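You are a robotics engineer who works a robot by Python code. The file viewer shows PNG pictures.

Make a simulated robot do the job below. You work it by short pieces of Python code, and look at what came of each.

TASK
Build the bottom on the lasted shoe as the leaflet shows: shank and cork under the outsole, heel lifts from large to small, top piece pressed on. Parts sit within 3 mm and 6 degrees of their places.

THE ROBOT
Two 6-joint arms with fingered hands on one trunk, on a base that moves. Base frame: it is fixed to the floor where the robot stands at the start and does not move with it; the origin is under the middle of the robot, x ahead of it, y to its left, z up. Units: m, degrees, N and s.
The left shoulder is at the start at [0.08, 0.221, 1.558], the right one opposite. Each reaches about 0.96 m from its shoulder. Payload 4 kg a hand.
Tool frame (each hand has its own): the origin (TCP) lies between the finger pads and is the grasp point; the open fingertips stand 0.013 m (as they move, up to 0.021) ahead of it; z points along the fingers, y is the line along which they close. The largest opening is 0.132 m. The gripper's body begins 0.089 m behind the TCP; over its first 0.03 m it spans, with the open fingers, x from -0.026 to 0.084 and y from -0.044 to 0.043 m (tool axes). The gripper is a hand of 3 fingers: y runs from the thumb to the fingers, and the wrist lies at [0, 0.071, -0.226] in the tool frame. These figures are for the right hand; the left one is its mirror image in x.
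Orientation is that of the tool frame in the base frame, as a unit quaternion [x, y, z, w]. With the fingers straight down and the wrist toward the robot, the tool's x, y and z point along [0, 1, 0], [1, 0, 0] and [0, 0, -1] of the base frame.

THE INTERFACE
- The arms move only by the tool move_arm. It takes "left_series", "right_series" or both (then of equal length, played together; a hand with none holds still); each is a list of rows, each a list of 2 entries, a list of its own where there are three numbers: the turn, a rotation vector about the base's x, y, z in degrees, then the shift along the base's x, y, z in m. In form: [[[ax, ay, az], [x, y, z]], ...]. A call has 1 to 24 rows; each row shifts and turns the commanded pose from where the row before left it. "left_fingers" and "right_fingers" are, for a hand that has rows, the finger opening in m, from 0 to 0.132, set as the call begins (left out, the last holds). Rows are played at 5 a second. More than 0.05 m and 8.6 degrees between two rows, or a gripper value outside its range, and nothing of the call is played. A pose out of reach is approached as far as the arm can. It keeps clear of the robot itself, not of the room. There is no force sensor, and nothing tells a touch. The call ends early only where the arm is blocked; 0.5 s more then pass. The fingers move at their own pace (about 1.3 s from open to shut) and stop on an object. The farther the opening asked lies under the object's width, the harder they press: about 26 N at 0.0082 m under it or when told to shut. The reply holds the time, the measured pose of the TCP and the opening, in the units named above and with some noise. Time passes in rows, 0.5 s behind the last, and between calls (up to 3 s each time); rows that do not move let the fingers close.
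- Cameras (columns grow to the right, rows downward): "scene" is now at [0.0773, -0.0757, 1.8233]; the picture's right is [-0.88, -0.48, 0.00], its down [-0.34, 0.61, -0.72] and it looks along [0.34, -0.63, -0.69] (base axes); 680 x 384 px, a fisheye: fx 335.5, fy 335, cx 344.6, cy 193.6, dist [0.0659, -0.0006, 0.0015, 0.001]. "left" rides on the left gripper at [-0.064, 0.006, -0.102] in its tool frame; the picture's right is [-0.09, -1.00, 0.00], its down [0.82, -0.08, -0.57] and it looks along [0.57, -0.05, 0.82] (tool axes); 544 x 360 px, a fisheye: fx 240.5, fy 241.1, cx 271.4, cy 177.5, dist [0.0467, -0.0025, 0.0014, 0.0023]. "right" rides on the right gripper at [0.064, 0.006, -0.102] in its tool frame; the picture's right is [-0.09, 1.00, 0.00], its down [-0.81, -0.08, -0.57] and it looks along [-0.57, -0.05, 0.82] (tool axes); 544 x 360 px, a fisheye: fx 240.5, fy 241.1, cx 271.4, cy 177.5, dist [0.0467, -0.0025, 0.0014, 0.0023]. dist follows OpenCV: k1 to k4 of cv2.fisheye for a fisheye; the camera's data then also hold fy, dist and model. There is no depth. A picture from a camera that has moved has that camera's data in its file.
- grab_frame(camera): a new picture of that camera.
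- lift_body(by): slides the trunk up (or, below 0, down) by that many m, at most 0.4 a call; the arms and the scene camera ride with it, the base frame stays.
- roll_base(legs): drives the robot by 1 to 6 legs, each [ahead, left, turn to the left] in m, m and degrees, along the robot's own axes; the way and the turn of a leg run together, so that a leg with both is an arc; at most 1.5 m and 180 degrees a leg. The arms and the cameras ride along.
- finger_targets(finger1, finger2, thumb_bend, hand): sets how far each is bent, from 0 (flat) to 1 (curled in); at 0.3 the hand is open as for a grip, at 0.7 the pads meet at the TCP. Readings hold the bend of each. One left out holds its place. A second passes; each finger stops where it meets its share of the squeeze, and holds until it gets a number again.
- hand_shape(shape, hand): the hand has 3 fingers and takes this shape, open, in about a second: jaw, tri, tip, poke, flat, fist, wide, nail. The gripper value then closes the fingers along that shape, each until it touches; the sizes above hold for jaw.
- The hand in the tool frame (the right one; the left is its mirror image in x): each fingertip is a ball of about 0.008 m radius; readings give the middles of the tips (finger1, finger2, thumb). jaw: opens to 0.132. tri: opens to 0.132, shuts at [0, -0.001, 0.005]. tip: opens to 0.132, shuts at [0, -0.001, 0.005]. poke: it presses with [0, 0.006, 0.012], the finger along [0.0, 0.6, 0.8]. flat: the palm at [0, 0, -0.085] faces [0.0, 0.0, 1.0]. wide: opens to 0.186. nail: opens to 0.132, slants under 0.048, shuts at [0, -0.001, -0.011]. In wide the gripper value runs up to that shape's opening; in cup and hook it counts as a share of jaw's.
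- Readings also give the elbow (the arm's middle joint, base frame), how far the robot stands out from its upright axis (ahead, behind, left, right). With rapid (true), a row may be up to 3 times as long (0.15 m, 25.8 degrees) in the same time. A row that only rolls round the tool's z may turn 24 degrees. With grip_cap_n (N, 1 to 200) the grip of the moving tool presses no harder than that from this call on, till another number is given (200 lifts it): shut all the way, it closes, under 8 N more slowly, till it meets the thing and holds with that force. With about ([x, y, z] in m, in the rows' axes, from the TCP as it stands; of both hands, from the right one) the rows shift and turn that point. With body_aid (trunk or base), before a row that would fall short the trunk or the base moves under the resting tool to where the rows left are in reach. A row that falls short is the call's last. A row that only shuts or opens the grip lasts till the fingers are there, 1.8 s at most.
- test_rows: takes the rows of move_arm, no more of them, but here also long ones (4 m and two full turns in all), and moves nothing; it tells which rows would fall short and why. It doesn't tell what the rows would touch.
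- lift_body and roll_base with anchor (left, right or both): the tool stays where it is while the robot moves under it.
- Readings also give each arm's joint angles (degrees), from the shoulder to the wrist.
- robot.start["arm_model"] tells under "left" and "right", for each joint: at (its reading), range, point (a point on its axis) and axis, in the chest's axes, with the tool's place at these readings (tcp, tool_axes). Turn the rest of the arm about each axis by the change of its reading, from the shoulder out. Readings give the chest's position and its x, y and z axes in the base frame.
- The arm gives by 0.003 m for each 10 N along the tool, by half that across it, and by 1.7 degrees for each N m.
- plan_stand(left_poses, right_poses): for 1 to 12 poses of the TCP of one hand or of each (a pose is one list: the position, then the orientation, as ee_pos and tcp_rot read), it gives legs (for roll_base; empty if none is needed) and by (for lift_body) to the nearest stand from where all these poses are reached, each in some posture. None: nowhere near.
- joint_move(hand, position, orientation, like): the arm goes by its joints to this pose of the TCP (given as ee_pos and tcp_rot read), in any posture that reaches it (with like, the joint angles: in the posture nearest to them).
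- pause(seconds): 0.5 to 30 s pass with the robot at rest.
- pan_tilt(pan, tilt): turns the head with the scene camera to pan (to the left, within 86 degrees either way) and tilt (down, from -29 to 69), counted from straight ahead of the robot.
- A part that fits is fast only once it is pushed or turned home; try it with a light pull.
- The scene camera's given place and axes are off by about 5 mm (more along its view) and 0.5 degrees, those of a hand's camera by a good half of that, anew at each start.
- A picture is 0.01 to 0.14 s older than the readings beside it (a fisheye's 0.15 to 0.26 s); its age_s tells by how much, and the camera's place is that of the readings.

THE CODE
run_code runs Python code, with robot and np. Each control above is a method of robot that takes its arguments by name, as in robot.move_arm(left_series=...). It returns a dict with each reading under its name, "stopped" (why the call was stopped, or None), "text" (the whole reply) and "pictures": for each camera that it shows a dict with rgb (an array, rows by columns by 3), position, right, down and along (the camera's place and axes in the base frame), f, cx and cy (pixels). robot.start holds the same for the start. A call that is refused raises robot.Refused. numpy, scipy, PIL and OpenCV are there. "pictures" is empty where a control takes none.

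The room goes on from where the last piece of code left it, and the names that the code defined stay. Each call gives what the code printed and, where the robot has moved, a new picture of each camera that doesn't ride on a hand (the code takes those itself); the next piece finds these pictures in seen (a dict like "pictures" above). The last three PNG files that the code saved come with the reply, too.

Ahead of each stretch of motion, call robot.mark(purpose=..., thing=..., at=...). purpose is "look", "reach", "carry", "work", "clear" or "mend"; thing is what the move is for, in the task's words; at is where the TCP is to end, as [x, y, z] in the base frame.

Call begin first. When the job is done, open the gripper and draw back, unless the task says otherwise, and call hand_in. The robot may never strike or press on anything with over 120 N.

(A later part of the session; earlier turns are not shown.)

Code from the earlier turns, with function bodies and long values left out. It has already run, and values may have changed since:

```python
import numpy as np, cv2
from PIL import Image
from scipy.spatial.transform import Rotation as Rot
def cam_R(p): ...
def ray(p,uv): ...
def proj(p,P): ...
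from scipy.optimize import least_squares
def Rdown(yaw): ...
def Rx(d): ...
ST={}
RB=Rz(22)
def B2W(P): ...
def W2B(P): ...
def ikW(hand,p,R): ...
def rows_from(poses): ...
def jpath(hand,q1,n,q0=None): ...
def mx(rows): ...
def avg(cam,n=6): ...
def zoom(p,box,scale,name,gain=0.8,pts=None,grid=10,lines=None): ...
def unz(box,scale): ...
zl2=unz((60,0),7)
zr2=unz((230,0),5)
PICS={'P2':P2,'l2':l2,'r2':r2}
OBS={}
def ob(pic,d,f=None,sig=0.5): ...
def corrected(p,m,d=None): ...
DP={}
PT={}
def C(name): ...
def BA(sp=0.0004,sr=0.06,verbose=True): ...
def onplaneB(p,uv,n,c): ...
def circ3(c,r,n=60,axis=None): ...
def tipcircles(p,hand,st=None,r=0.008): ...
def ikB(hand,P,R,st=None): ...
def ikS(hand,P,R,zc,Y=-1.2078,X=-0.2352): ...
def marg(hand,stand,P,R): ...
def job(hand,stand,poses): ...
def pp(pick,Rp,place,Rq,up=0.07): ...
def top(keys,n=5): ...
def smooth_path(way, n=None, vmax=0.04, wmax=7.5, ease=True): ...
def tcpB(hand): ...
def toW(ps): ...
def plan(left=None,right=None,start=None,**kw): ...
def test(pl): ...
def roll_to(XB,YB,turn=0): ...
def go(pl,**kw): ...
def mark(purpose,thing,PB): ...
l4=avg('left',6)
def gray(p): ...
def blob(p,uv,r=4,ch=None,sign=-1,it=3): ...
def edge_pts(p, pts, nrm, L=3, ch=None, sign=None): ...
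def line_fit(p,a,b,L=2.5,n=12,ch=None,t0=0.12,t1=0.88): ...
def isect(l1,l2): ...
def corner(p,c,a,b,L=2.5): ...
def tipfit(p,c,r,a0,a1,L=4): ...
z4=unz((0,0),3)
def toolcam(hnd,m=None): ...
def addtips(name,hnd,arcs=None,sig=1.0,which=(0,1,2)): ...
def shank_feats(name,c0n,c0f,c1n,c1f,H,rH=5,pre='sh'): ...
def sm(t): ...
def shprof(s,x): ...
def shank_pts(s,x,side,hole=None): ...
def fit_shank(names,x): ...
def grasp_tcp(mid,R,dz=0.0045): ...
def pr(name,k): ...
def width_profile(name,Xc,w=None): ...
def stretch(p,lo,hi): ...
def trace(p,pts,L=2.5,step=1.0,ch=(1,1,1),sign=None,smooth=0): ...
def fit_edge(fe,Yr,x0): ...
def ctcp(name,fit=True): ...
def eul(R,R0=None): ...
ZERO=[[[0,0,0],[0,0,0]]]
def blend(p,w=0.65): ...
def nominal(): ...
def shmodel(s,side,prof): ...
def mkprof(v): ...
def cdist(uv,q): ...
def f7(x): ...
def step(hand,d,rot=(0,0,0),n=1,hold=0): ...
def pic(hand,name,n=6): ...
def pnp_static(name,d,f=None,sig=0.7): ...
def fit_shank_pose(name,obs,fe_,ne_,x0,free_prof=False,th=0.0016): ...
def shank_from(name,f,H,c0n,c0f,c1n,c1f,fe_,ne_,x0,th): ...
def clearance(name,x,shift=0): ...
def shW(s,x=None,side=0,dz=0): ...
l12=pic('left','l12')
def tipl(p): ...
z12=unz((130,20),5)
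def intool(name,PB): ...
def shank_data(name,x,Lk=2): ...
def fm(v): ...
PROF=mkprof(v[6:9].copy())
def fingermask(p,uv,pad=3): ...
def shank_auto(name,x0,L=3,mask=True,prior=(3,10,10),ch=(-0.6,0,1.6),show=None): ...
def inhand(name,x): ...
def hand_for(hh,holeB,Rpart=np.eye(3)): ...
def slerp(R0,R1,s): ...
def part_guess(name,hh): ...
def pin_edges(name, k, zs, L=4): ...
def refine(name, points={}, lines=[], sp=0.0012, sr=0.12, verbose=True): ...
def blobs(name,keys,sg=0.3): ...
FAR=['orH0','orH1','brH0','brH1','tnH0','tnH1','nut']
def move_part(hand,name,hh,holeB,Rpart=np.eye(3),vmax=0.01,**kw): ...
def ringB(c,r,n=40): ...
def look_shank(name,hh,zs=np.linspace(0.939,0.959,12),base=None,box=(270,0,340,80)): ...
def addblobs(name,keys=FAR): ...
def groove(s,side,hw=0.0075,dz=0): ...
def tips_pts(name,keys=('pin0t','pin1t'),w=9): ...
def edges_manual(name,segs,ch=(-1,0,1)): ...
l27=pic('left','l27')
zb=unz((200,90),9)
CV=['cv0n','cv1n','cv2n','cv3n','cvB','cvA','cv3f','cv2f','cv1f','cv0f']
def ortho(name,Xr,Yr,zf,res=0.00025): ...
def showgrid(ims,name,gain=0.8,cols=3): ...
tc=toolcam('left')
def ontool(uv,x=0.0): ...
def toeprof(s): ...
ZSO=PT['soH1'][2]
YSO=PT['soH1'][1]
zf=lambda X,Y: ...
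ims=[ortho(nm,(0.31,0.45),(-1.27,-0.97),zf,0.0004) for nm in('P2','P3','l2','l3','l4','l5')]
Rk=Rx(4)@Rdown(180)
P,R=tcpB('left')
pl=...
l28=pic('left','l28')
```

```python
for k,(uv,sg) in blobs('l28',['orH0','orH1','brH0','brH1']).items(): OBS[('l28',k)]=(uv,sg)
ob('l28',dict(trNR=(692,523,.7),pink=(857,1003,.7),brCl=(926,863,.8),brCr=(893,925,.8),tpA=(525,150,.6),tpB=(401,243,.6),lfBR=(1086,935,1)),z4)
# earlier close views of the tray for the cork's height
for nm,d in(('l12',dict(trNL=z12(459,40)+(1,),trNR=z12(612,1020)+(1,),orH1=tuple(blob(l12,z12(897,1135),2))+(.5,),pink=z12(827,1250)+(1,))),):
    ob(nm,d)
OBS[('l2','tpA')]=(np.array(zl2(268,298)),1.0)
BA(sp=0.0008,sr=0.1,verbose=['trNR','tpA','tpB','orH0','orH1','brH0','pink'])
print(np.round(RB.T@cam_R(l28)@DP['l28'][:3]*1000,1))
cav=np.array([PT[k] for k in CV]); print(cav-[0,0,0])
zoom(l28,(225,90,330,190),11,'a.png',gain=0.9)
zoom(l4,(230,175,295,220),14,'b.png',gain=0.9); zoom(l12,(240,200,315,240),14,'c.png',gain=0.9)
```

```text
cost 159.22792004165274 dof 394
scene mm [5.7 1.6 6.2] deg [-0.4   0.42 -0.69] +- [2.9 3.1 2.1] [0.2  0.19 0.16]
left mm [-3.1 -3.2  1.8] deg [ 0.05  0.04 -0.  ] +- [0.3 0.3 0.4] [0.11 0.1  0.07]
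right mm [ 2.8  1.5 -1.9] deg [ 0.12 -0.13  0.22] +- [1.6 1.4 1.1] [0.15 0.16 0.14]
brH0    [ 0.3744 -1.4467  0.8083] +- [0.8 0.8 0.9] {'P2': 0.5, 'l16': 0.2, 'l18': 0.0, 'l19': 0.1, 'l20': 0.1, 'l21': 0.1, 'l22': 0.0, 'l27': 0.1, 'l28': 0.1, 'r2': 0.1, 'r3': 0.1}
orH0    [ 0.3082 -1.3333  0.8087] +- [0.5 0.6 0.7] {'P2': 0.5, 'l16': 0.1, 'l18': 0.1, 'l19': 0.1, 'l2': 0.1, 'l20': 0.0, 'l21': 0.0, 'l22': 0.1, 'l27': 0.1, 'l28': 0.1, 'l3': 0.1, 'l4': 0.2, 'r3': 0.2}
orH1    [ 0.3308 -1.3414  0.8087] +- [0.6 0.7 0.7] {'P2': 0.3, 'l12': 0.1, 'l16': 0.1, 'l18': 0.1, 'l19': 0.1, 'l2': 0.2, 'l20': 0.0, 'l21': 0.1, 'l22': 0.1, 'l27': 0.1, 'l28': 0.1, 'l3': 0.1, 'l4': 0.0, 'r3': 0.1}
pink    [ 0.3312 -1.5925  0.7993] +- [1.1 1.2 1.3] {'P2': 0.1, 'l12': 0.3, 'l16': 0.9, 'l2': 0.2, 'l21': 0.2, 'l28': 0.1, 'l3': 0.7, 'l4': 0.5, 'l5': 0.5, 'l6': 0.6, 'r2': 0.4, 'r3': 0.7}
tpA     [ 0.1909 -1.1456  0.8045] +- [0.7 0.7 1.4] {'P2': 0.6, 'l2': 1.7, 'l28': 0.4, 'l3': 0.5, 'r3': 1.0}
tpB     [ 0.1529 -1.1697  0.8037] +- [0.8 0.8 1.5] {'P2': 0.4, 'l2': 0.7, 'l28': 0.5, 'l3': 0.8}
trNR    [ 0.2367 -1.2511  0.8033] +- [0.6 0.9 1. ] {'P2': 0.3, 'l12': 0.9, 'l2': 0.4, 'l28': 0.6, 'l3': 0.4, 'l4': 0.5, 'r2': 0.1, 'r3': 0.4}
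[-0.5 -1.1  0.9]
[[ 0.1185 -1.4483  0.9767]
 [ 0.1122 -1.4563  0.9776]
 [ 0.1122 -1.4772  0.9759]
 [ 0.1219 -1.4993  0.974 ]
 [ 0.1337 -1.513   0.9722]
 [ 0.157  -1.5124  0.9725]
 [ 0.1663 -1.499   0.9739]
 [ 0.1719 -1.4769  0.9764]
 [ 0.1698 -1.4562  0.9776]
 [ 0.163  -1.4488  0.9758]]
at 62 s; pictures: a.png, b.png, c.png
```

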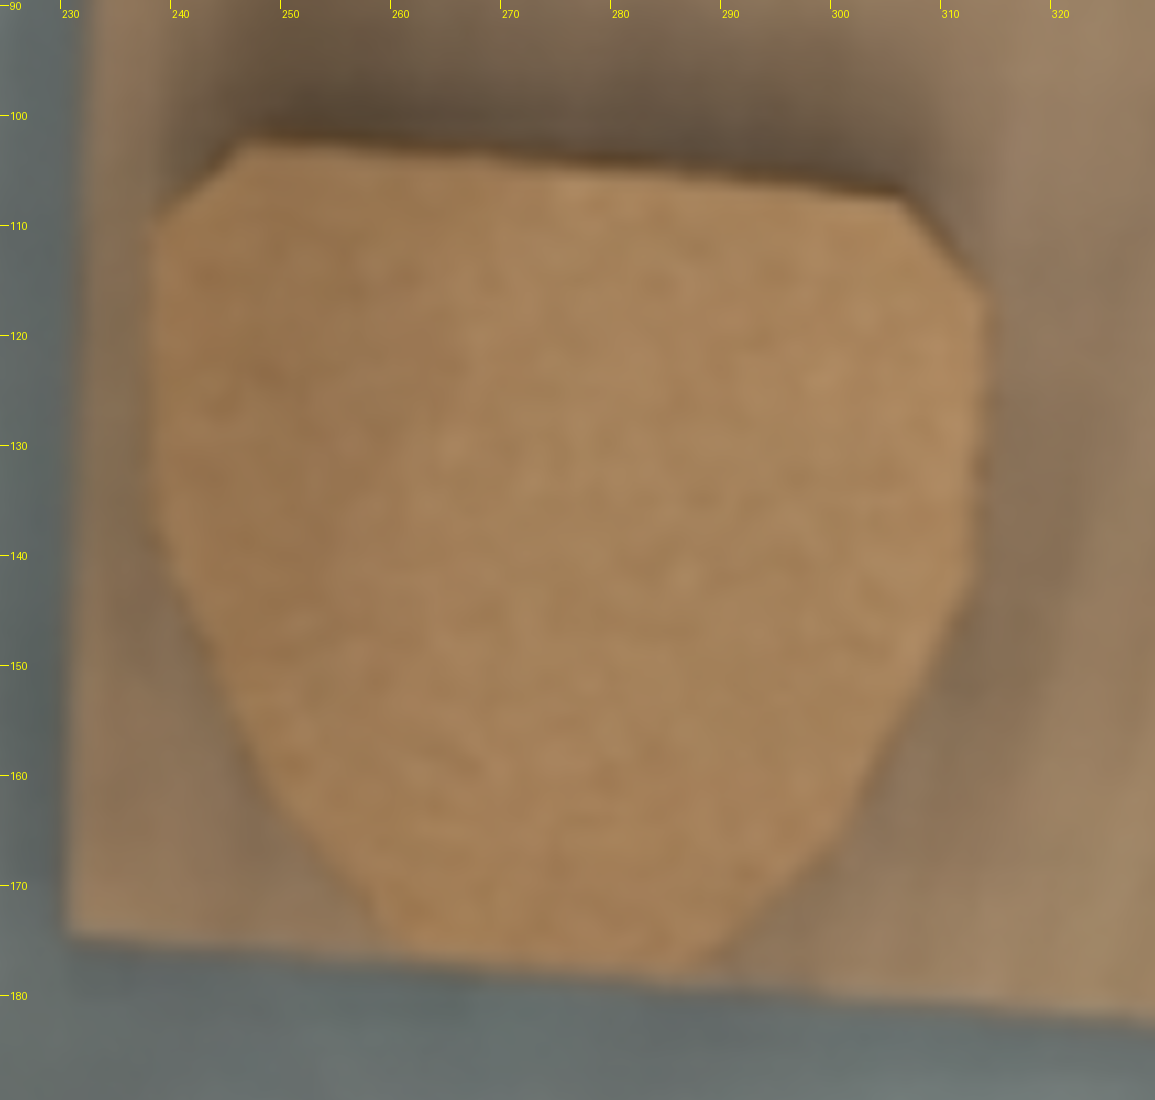

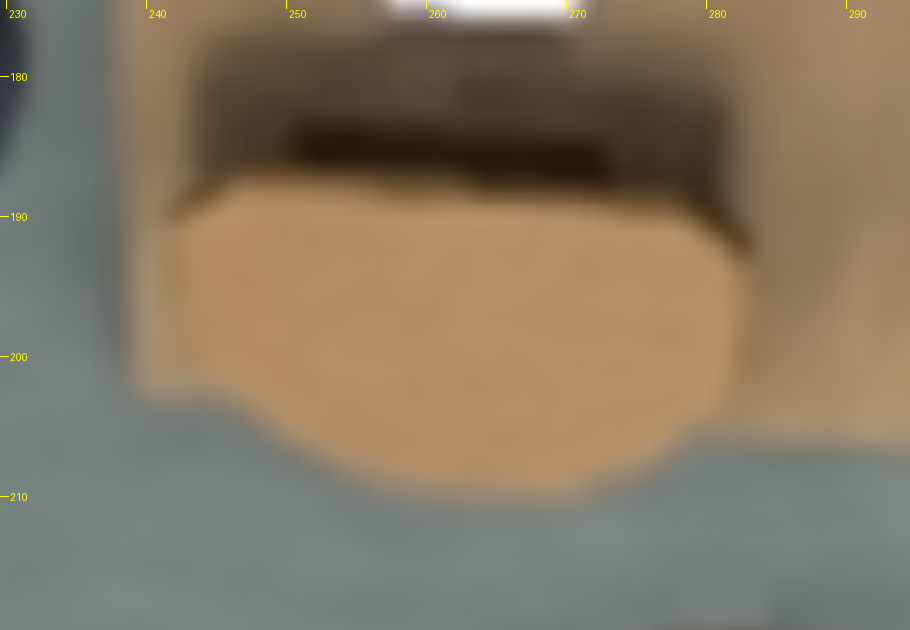

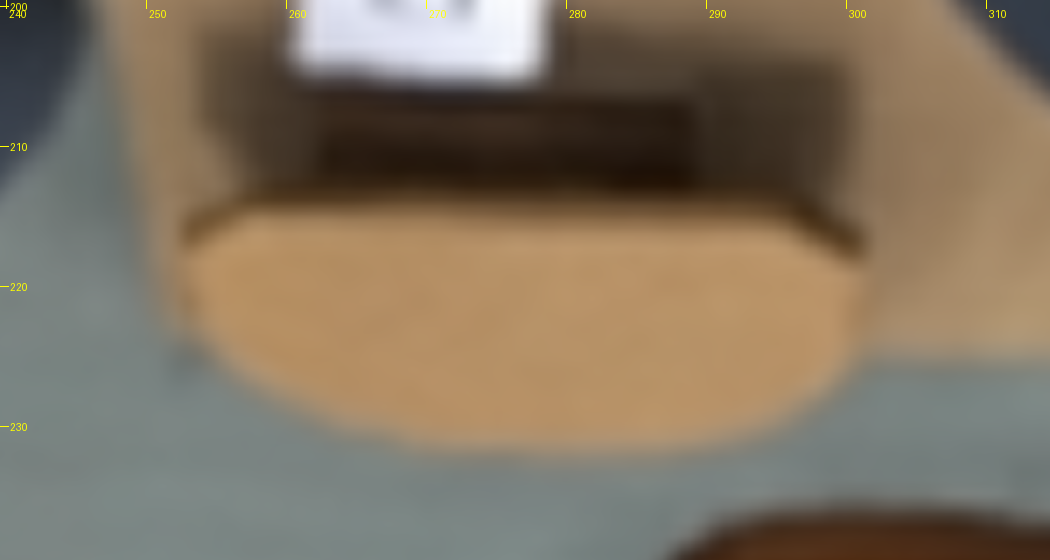

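```python
za=unz((225,90),11)
v28=[za(*a) for a in[(243,143),(153,222),(160,540),(275,795),(400,962),(695,975),(830,855),(975,580),(987,297),(903,201)]]
SREAR=0.1168
def ckz(dy): return toeprof(SREAR-dy)-toeprof(SREAR+0.012)
V0=onplaneB(C('l28'),v28,[0,0,1],0.821)[:,:2]; CK0=np.array([0.272,-1.181])
def poly_pts(V,i,t):
    a,b=V[i],V[(i+1)%len(V)]; xy=a+(b-a)*t[:,None]; return np.c_[xy,ckz(xy[:,1])]
def cork_edges(name,V,x,L,edges=range(10),ch=(1.6,0,-1.9),maskf=False,sign=1):
    p=PICS[name]; R=Rot.from_rotvec(x[3:6]).as_matrix(); T=lambda M:proj(C(name),B2W(M@R.T+x[:3])); out=[]
    cen=T(np.array([[0,-0.03,0]]))[0]
    for i in edges:
        ends=T(poly_pts(V,i,np.array([0.,1.]))); m=int(np.clip(np.linalg.norm(ends[1]-ends[0])/2,2,20)); t=np.linspace(0.15,0.85,m)
        uv=T(poly_pts(V,i,t)); d=T(poly_pts(V,i,t+0.01))-uv; d/=np.linalg.norm(d,axis=1)[:,None]; n=np.c_[-d[:,1],d[:,0]]; n*=np.sign(((cen-uv)*n).sum(1))[:,None]
        q,st=edge_pts(p,uv,n,L,ch=ch,sign=sign); ok=st>2.5
        if maskf: ok&=maskf(uv)
        if ok.sum(): out.append((i,t[ok],q[ok],n[ok]))
    return out
V=V0-CK0; xk=np.r_[CK0,0.821,0,0,0]; views=['l28','l4','l12','l2','r2','r3']
for it in range(3):
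    E={nm:cork_edges(nm,V,xk,3 if it==0 else 2) for nm in views}
    def f(v):
        VV=v[:20].reshape(10,2); R=Rot.from_rotvec([v[21],0,0]).as_matrix(); res=[(VV-V).ravel()/0.003,[v[21]/0.03]]
        for j,nm in enumerate(views):
            for i,t,q,n in E[nm]: res.append((((proj(C(nm),B2W(poly_pts(VV,i,t)@R.T+np.r_[CK0,v[20]]))-q)*n).sum(1)-v[22+j])/0.4)
        return np.r_[np.concatenate(res),v[22:]/0.2]
    sol=least_squares(f,np.r_[V.ravel(),xk[2],xk[3],np.zeros(len(views))],loss='soft_l1',x_scale=0.001); V=sol.x[:20].reshape(10,2); xk[2]=sol.x[20]; xk[3]=sol.x[21]
print(V*1000,xk,np.degrees(xk[3]),sol.x[22:],np.std(sol.fun),np.sqrt(np.diag(np.linalg.inv(sol.jac.T@sol.jac)))[20:22])
def corkW(x,V_=None,n=6):
    V_=V if V_ is None else V_; return np.vstack([poly_pts(V_,i,np.linspace(0,1,n)) for i in range(10)])@Rot.from_rotvec(x[3:6]).as_matrix().T+x[:3]
CAV=np.array([PT[k] for k in CV]); off=(CAV[:,:2]-V).mean(0); print('offset',off,'\n',((CAV[:,:2]-off-V)*1000).round(1),CAV[:,2]-ckz(V[:,1]))
ims=[np.asarray(zoom(PICS[nm],tuple(int(a) for a in np.r_[c-w,c+w]),500/(2*w),None,lines=[proj(C(nm),B2W(corkW(xk)))],grid=0))[:500,:500] for nm,w in zip(views,(50,25,25,25,25,25)) for c in[pr(nm,np.r_[0.272,-1.21,0.821]).round()]]
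showgrid(ims,'a.png',gain=1)
```

```text
[[-21.4103   1.4137]
 [-28.6236  -5.0757]
 [-27.8838 -25.6002]
 [-19.1094 -47.2274]
 [ -7.6091 -61.8988]
 [ 13.8725 -61.915 ]
 [ 23.4872 -47.2398]
 [ 29.1952 -26.21  ]
 [ 27.0036  -4.9383]
 [ 19.9349   1.5147]] [ 0.272  -1.181   0.8219 -0.0206  0.      0.    ] -1.1787146839675298 [-0.4165  0.3794  0.4585  0.2428  0.2569  0.0956] 0.717197556472242 [0.0002 0.0061]
offset [ 0.1418 -1.451 ] 
 [[-1.9  1.3]
 [-0.9 -0.2]
 [-1.7 -0.5]
 [-0.7 -1. ]
 [-0.5 -0.1]
 [ 1.4  0.5]
 [ 1.  -0.8]
 [ 1.   0.3]
 [ 1.  -0.3]
 [ 1.3  0.7]] [0.9776 0.9776 0.9766 0.9773 0.9779 0.9782 0.9772 0.9772 0.9776 0.9766]
at 62 s; pictures: a.png
```

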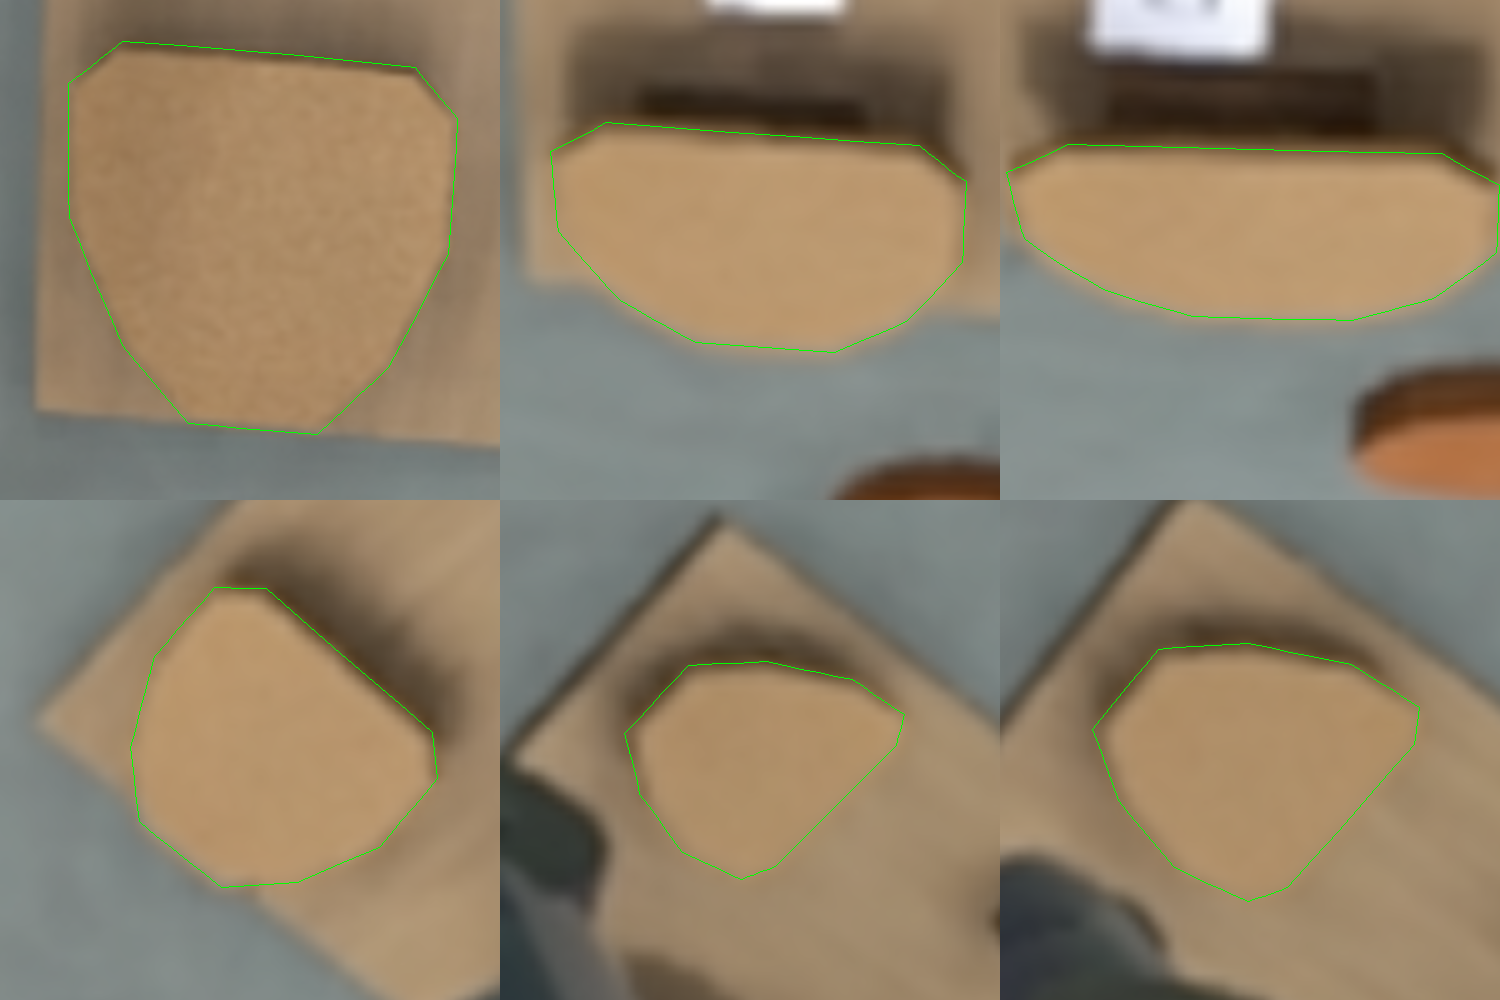

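```python
def cork_edges2(name,V,x,L,maskf=False):
    R=Rot.from_rotvec(x[3:6]).as_matrix(); o=W2B(C(name)['position']); out=[]
    for i in range(10):
        a,b=poly_pts(V,i,np.array([0.,1.]))@R.T+x[:3]; e=b-a; nrm=np.cross(e,R[:,2]); nrm/=np.linalg.norm(nrm); cen=np.array([0,-0.03,0])@R.T+x[:3]; nrm*=np.sign(nrm@(a-cen))
        d=o-(a+b)/2; facing=nrm@d/np.linalg.norm(d)
        out+=cork_edges(name,V,x,L,[i],ch=(0.6,0.5,0) if facing>0.12 else (1.6,0,-1.9),maskf=maskf)
    return out
for it in range(3):
    E={nm:cork_edges2(nm,V,xk,2.5) for nm in views}
    sol=least_squares(f,np.r_[V.ravel(),xk[2],xk[3],np.zeros(len(views))],loss='soft_l1',x_scale=0.001); V=sol.x[:20].reshape(10,2); xk[2]=sol.x[20]; xk[3]=sol.x[21]
print((V*1000).T,xk,np.degrees(xk[3]),sol.x[22:],np.std(sol.fun))
off=(CAV[:,:2]-V).mean(0); print('offset',off,'\n',((CAV[:,:2]-off-V)*1000).round(1).T)
ims=[np.asarray(zoom(PICS[nm],tuple(int(a) for a in np.r_[c-w,c+w]),500/(2*w),None,lines=[proj(C(nm),B2W(corkW(xk)))],grid=0))[:500,:500] for nm,w in zip(views,(50,25,25,25,25,25)) for c in[pr(nm,np.r_[0.272,-1.21,0.821]).round()]]
showgrid(ims,'a.png',gain=1)
print(corkW(xk,n=1)); print(ctcp('l28')[0],eul(ctcp('l28')[1]))
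oe=onplaneB(C('l28'),[z4(1168,340),z4(1162,430),z4(1163,500)],[0,0,1],0.864); print('outsole edge',oe)
```

```text
[[-22.0645 -28.2118 -27.5926 -18.8441  -7.4722  13.6838  23.246   28.8505  26.6915  20.2277]
 [  0.61    -5.1556 -25.2731 -46.557  -61.1983 -61.0046 -46.344  -25.8132  -5.0858   0.7916]] [ 0.272  -1.181   0.8226 -0.0196  0.      0.    ] -1.1234249532659242 [-0.0837  0.3204  0.2817  0.1853  0.0229 -0.0378] 0.9449010636796609
offset [ 0.1418 -1.4512] 
 [[-1.3 -1.3 -2.  -1.  -0.7  1.5  1.2  1.3  1.3  1. ]
 [ 2.4  0.1 -0.7 -1.5 -0.6 -0.1 -1.4  0.2  0.1  1.6]]
[[ 0.2499 -1.1804  0.8219]
 [ 0.2438 -1.1862  0.8227]
 [ 0.2444 -1.2063  0.8223]
 [ 0.2532 -1.2276  0.8203]
 [ 0.2645 -1.2423  0.8182]
 [ 0.2857 -1.2421  0.8182]
 [ 0.2952 -1.2274  0.8203]
 [ 0.3009 -1.2068  0.8223]
 [ 0.2987 -1.1861  0.8227]
 [ 0.2922 -1.1802  0.8219]]
[ 0.2709 -1.1978  0.8858] [ 4.04  0.19 -0.05]
outsole edge [[ 0.3322 -1.1665  0.864 ]
 [ 0.3364 -1.1845  0.864 ]
 [ 0.3419 -1.1999  0.864 ]]
at 62 s; pictures: a.png
```

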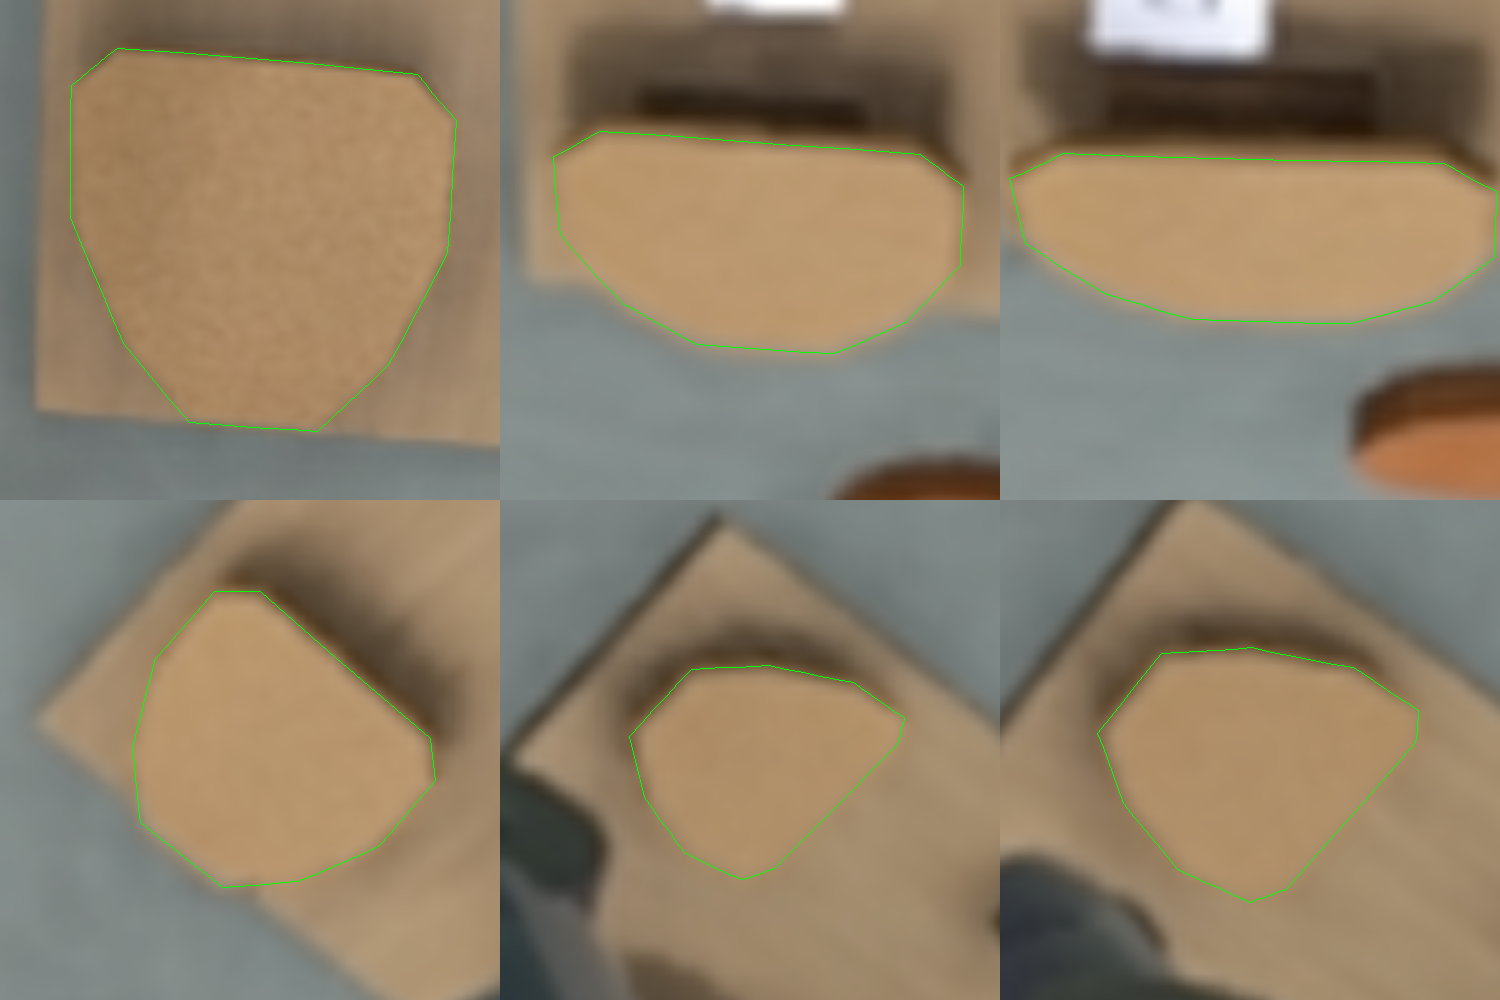

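```python
import inspect
p=pic('left','l29',8)
DP['l29']=DP.get('l28',np.zeros(6))
print(ctcp('l29')[0],ctcp('l28')[0],tcpB('left')[0],ST['left_fingertips'])
W=corkW(xk)
zoom(p,(0,0,544,360),2.5,'a.png',lines=[proj(C('l29'),B2W(W))]+tipl(p),grid=20)
print(W.min(0),W.max(0))
print(list(PT.keys()))
```

```text
[ 0.2709 -1.1978  0.8858] [ 0.2709 -1.1978  0.8858] [ 0.272  -1.1966  0.8844] [[-0.012, 0.0436, 0.006], [0.012, 0.0419, 0.0056], [0.0005, -0.0436, 0.0038]]
[ 0.2438 -1.2423  0.8182] [ 0.3009 -1.1802  0.8228]
['boltNL', 'brCl', 'brCr', 'brH0', 'brH1', 'ckFL', 'ckNL', 'cvA', 'cvB', 'lfBL', 'lfBR', 'nut', 'orH0', 'orH1', 'pin0t', 'pin1b', 'pin1t', 'pink', 'sh0f', 'sh0n', 'sh1f', 'sh1n', 'sl1f', 'sl1n', 'soH1', 'tnCf', 'tnCn', 'tnH1', 'tpA', 'tpB', 'trNL', 'trNR', 'shH', 'soH0', 'trFL', 'pin0b', 'sl0f', 'tnH0', 'sl0n', 'cv0f', 'cv0n', 'cv1f', 'cv1n', 'cv2f', 'cv2n', 'cv3f', 'cv3n']
at 62 s; pictures: a.png
```

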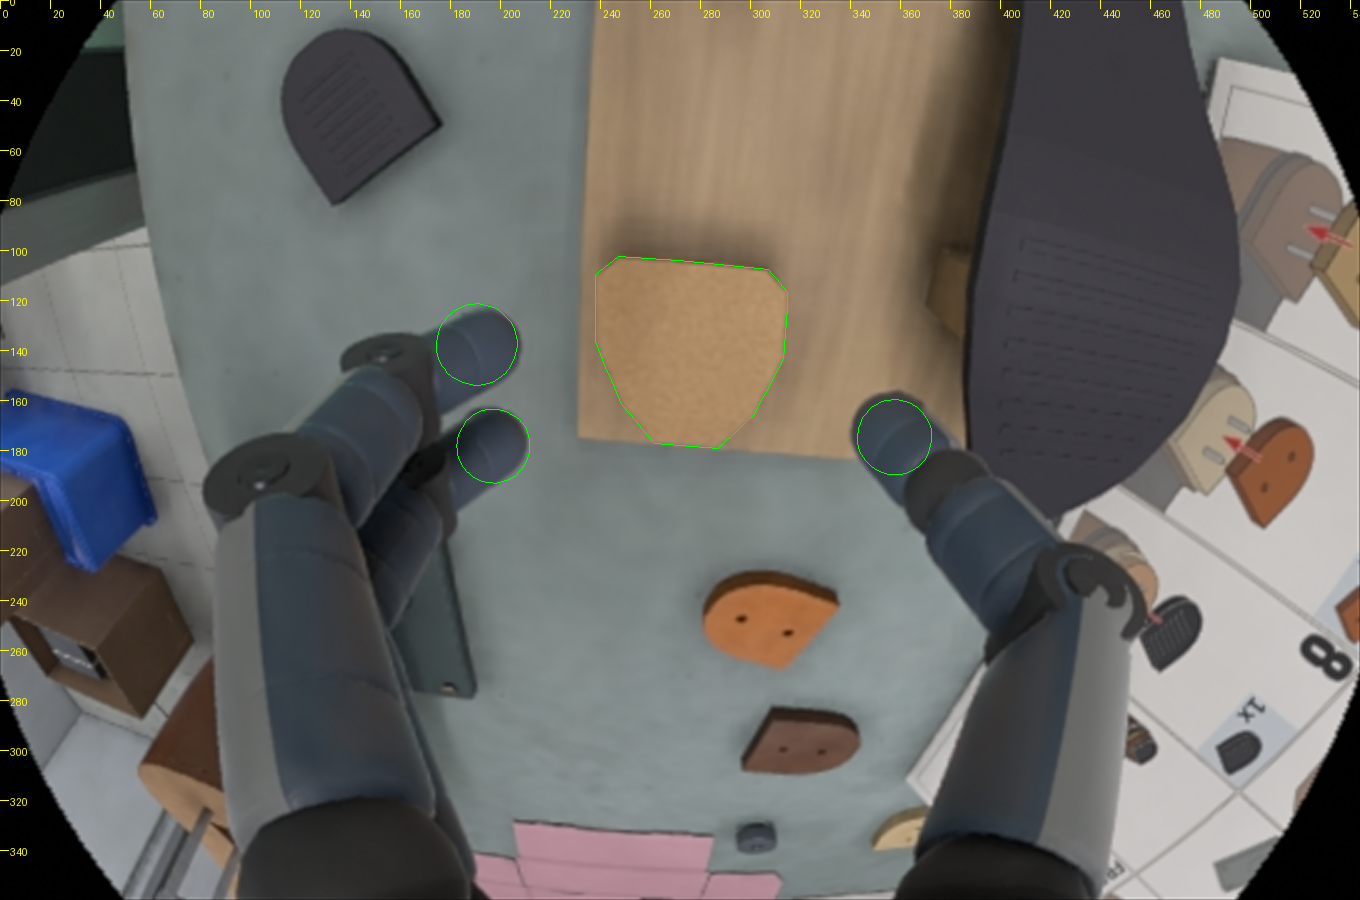

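```python
R=Rot.from_rotvec(xk[3:6]).as_matrix()
for i in range(10): print(i,(poly_pts(V,i,np.array([0.]))@R.T+xk[:3]).round(4))
print(CAV if 'CAV' in globals() else None)
```

```text
0 [[ 0.2499 -1.1804  0.8219]]
1 [[ 0.2438 -1.1862  0.8227]]
2 [[ 0.2444 -1.2063  0.8223]]
3 [[ 0.2532 -1.2276  0.8203]]
4 [[ 0.2645 -1.2423  0.8182]]
5 [[ 0.2857 -1.2421  0.8182]]
6 [[ 0.2952 -1.2274  0.8203]]
7 [[ 0.3009 -1.2068  0.8223]]
8 [[ 0.2987 -1.1861  0.8227]]
9 [[ 0.2922 -1.1802  0.8219]]
[[ 0.1185 -1.4483  0.9767]
 [ 0.1122 -1.4563  0.9776]
 [ 0.1122 -1.4772  0.9759]
 [ 0.1219 -1.4993  0.974 ]
 [ 0.1337 -1.513   0.9722]
 [ 0.157  -1.5124  0.9725]
 [ 0.1663 -1.499   0.9739]
 [ 0.1719 -1.4769  0.9764]
 [ 0.1698 -1.4562  0.9776]
 [ 0.163  -1.4488  0.9758]]
at 62 s; pictures: none, as the robot has not moved
```

```python
mark('reach','cork',(0.272,-1.1965,0.830))
P,R=ctcp('l29')
Rg=Rx(1.5)@Rdown(180)
r=go(plan(left=[((0.272,-1.1965,0.8315),Rg)],start={'left':(P,R)},vmax=0.014))
p=pic('left','l30',8)
print(ctcp('l30',False))
zoom(p,(0,0,544,360),2.5,'a.png',lines=[proj(C('l30'),B2W(corkW(xk)))]+tipl(p),grid=20)
```

```text
left rows 5 max [0.638 0.014] min margin 35.9 end q [ -43.   14.    0.   77.  -30.  -63. -131.]
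stopped: None | t 63.3 | base [0.2074, -1.106, 22.7] | chest [0.2126, -1.1096, 1.4406]
  left [0.7009, -1.0076, 0.8299] [0.828, -0.561, -0.011, -0.008] w 0.0689 q [-43.2, 13.4, 0.0, 78.3, -30.1, -63.9, -131.4]
  right [0.6462, -1.6809, 1.0999] [-0.003, 1.0, -0.002, 0.002] w 0.1321 q [72.4, 20.2, 0.0, 116.8, -25.1, -102.7, -153.1]
  B left [ 0.2724 -1.1968  0.8299] [[-0.012, 0.0436, 0.006], [0.012, 0.0419, 0.0056], [0.0005, -0.0436, 0.0038]]
(array([ 0.2719, -1.196 ,  0.83  ]), array([[-0.0038, -1.    ,  0.0011],
       [-0.9996,  0.0038,  0.0271],
       [-0.0271, -0.001 , -0.9996]]))
at 63 s; pictures: scene, a.png
```

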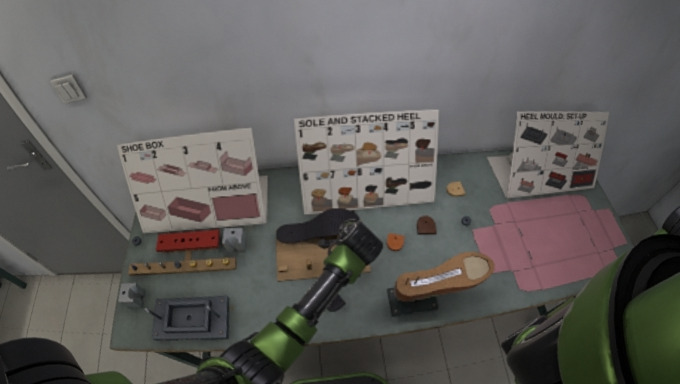

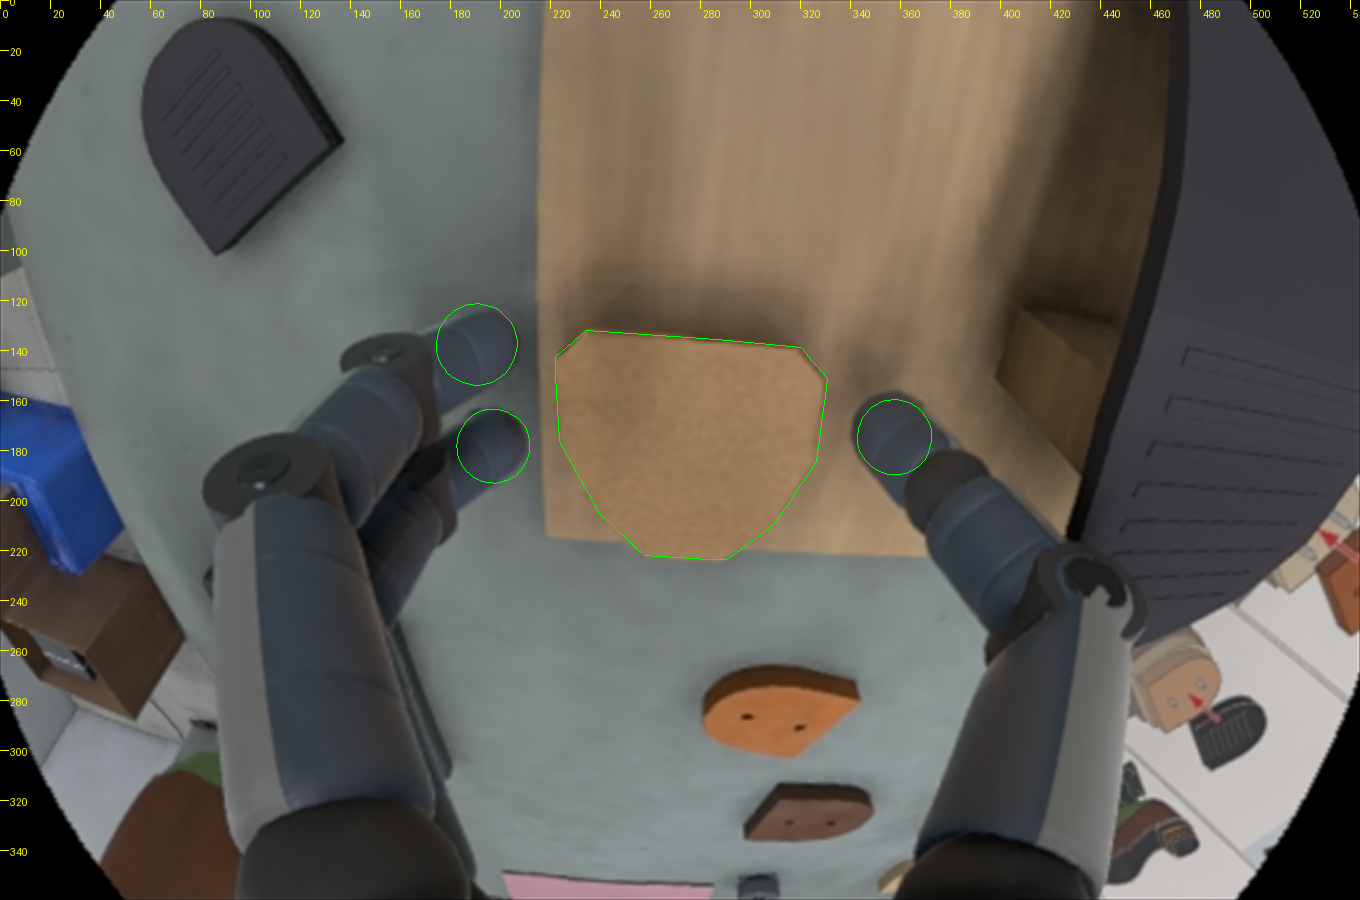

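```python
def cork_lines(name,x,L=3,maskf=False):
    E=cork_edges2(name,V,x,L,maskf); R=Rot.from_rotvec(x[3:6]).as_matrix()
    return [(poly_pts(V,i,t)@R.T+x[:3],q,n,0.5) for i,t,q,n in E]
pts=blobs('l30',[k for k in FAR if k in('orH0','orH1','brH0','brH1')])
for it in range(2):
    L=cork_lines('l30',xk,3); refine('l30',pts,L)
P,R=ctcp('l30'); print(P,eul(R,Rdown(180)))
W=corkW(xk); print(intool('l30',(poly_pts(V,1,np.array([0,1.]))@Rot.from_rotvec(xk[3:6]).as_matrix().T+xk[:3])),intool('l30',(poly_pts(V,7,np.array([0,1.]))@Rot.from_rotvec(xk[3:6]).as_matrix().T+xk[:3])))
zoom(PICS['l30'],(160,100,390,250),6,'a.png',lines=[proj(C('l30'),B2W(corkW(xk)))]+tipl(PICS['l30']),pts=np.vstack([l[1] for l in L]))
```

```text
l30 shift B mm [-0.08 -0.03  0.19] +- [0.34 0.16 0.19] rot [ 0.19 -0.16  0.18]
    {'orH0': [-0.0, 0.0], 'orH1': [0.1, 0.0], 'brH0': [0.1, -0.3], 'brH1': [-0.1, -0.1]} [-0.56, -0.09, 0.22, 0.14, -0.12, 0.37, -0.02, -0.16, 0.27, 0.17]
l30 shift B mm [-0.1  -0.01  0.21] +- [0.34 0.16 0.2 ] rot [ 0.19 -0.17  0.18]
    {'orH0': [-0.0, 0.0], 'orH1': [0.1, 0.0], 'brH0': [0.1, -0.3], 'brH1': [-0.1, -0.1]} [-0.6, -0.08, 0.22, 0.39, -0.13, 0.37, -0.01, -0.16, 0.3, 0.15]
[ 0.2723 -1.1957  0.83  ] [ 1.75 -0.22 -0.04]
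[[-0.0093  0.0285  0.0075]
 [ 0.0109  0.0279  0.0073]] [[ 0.0114 -0.0286  0.0075]
 [-0.0094 -0.0264  0.0078]]
at 63 s; pictures: a.png
```

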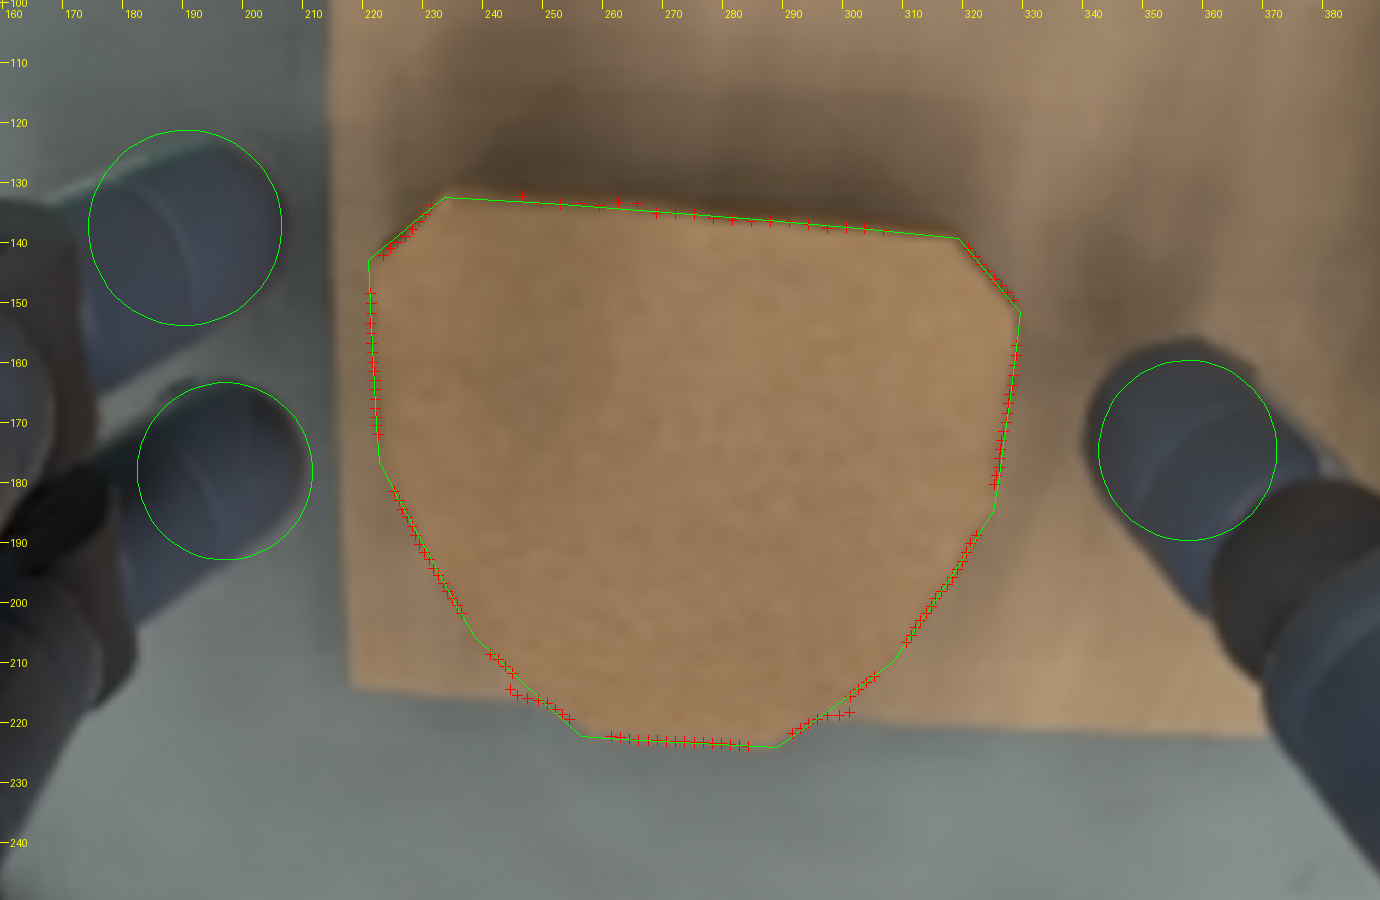

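```python
print(PT['trNL'],PT['trNR'],PT['trFL'])
pl=step('left',(0,-0.0006,-0.001),n=1,hold=0); pl['left_series']+=ZERO*7
r=go(pl,left_fingers=0.0,grip_cap_n=5)
print(r['text'][:600])
p=pic('left','l31',8)
pts=blobs('l31',[k for k in FAR if k in('orH0','orH1','brH0','brH1')])
DP['l31']=DP['l30']
zoom(p,(160,100,390,250),6,'a.png',lines=[proj(C('l31'),B2W(corkW(xk)))]+tipl(p))
```

```text
[ 0.2369 -0.987   0.804 ] [ 0.2367 -1.2511  0.8033] [ 0.4039 -0.986   0.8042]
stopped: None | t 65.0 | base [0.2074, -1.106, 22.7] | chest [0.2127, -1.1095, 1.4406]
  left [0.7006, -1.0082, 0.8292] [0.828, -0.561, -0.01, -0.008] w 0.0513 q [-43.3, 13.5, 0.0, 78.1, -30.1, -63.8, -131.3]
  right [0.6463, -1.6809, 1.0998] [-0.003, 1.0, -0.002, 0.002] w 0.1321 q [72.4, 20.2, 0.0, 116.8, -25.1, -102.7, -153.1]
  B left [ 0.2719 -1.1972  0.8292] [[-0.012, 0.0335, 0.0052], [0.0115, 0.0341, 0.0052], [-0.0001, -0.0346, 0.0045]]
clock: 65.0
left_ee_pos: [0.7006, -1.0082, 0.8292]
left_tcp_rot: [0.828, -0.561, -0.01, -0.008]
left_grip_width: 0.0513
left_shape: jaw
left_bend: [0.54, 0.54, 0.55]
left_fingertips: [[-0.012, 0.0335, 0.0052], [0.0115, 0.0341, 0.0052], [-0.0001, -0.0346, 0.0045]]
left_joint angles: [-43.3, 13.5, 0.0, 78.1, -30.1, -63.8, -131.3]
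left_elbow: [0.3174, -0.9177, 1.0849]
right_ee_pos: [0.6463, -1.6809, 1.0998]
right_tcp_rot: [-0.003, 1.0, -0.002, 0.002]
right_grip_width: 0.1321
right_shape: jaw
right_bend: [0.3, 0.3, 0.3]
right_fingertips: [[0.0118, 0.0745, 0.0052], [-0.0116, 0.0739, 0.005], [-0.000
at 65 s; pictures: scene, a.png
```

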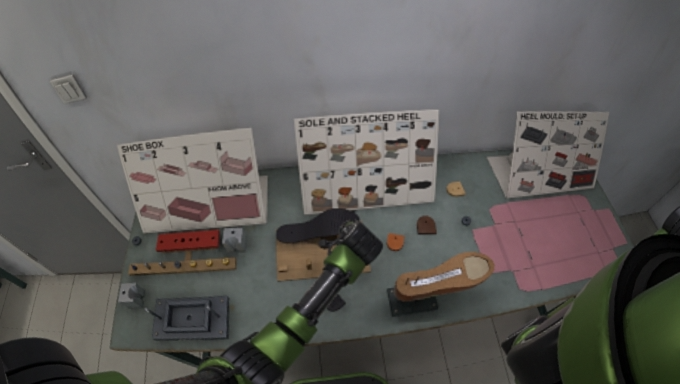

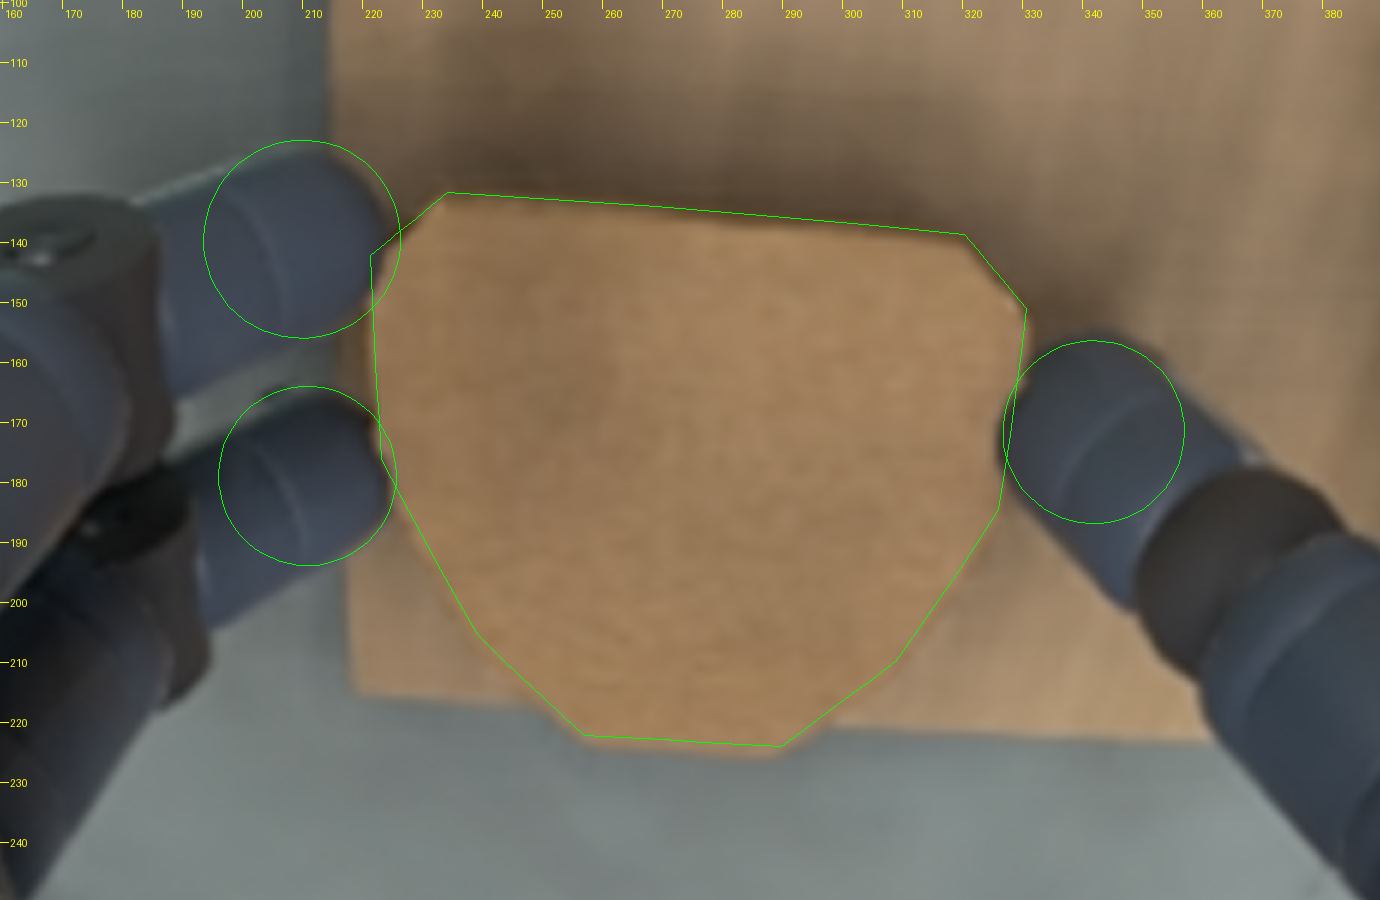

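```python
mark('carry','cork',(0.142,-1.467,0.99))
r=go({'left_series':[[[0,0,0],[0,0,d]] for d in (0.003,0.005,0.007)]})
p=pic('left','l32',8)
zoom(p,(160,100,390,250),6,'a.png',lines=[proj(C('l31'),B2W(corkW(xk)))]+tipl(p))
```

```text
stopped: None | t 66.2 | base [0.2074, -1.106, 22.7] | chest [0.2127, -1.1096, 1.4406]
  left [0.7004, -1.0061, 0.8458] [0.828, -0.561, -0.01, -0.008] w 0.0513 q [-43.3, 13.2, 0.0, 81.1, -29.4, -66.1, -132.8]
  right [0.6464, -1.6809, 1.0998] [-0.003, 1.0, -0.002, 0.002] w 0.1321 q [72.4, 20.2, 0.0, 116.8, -25.1, -102.7, -153.1]
  B left [ 0.2725 -1.1952  0.8458] [[-0.012, 0.0335, 0.0052], [0.0115, 0.0341, 0.0052], [-0.0001, -0.0346, 0.0045]]
at 66 s; pictures: scene, a.png
```

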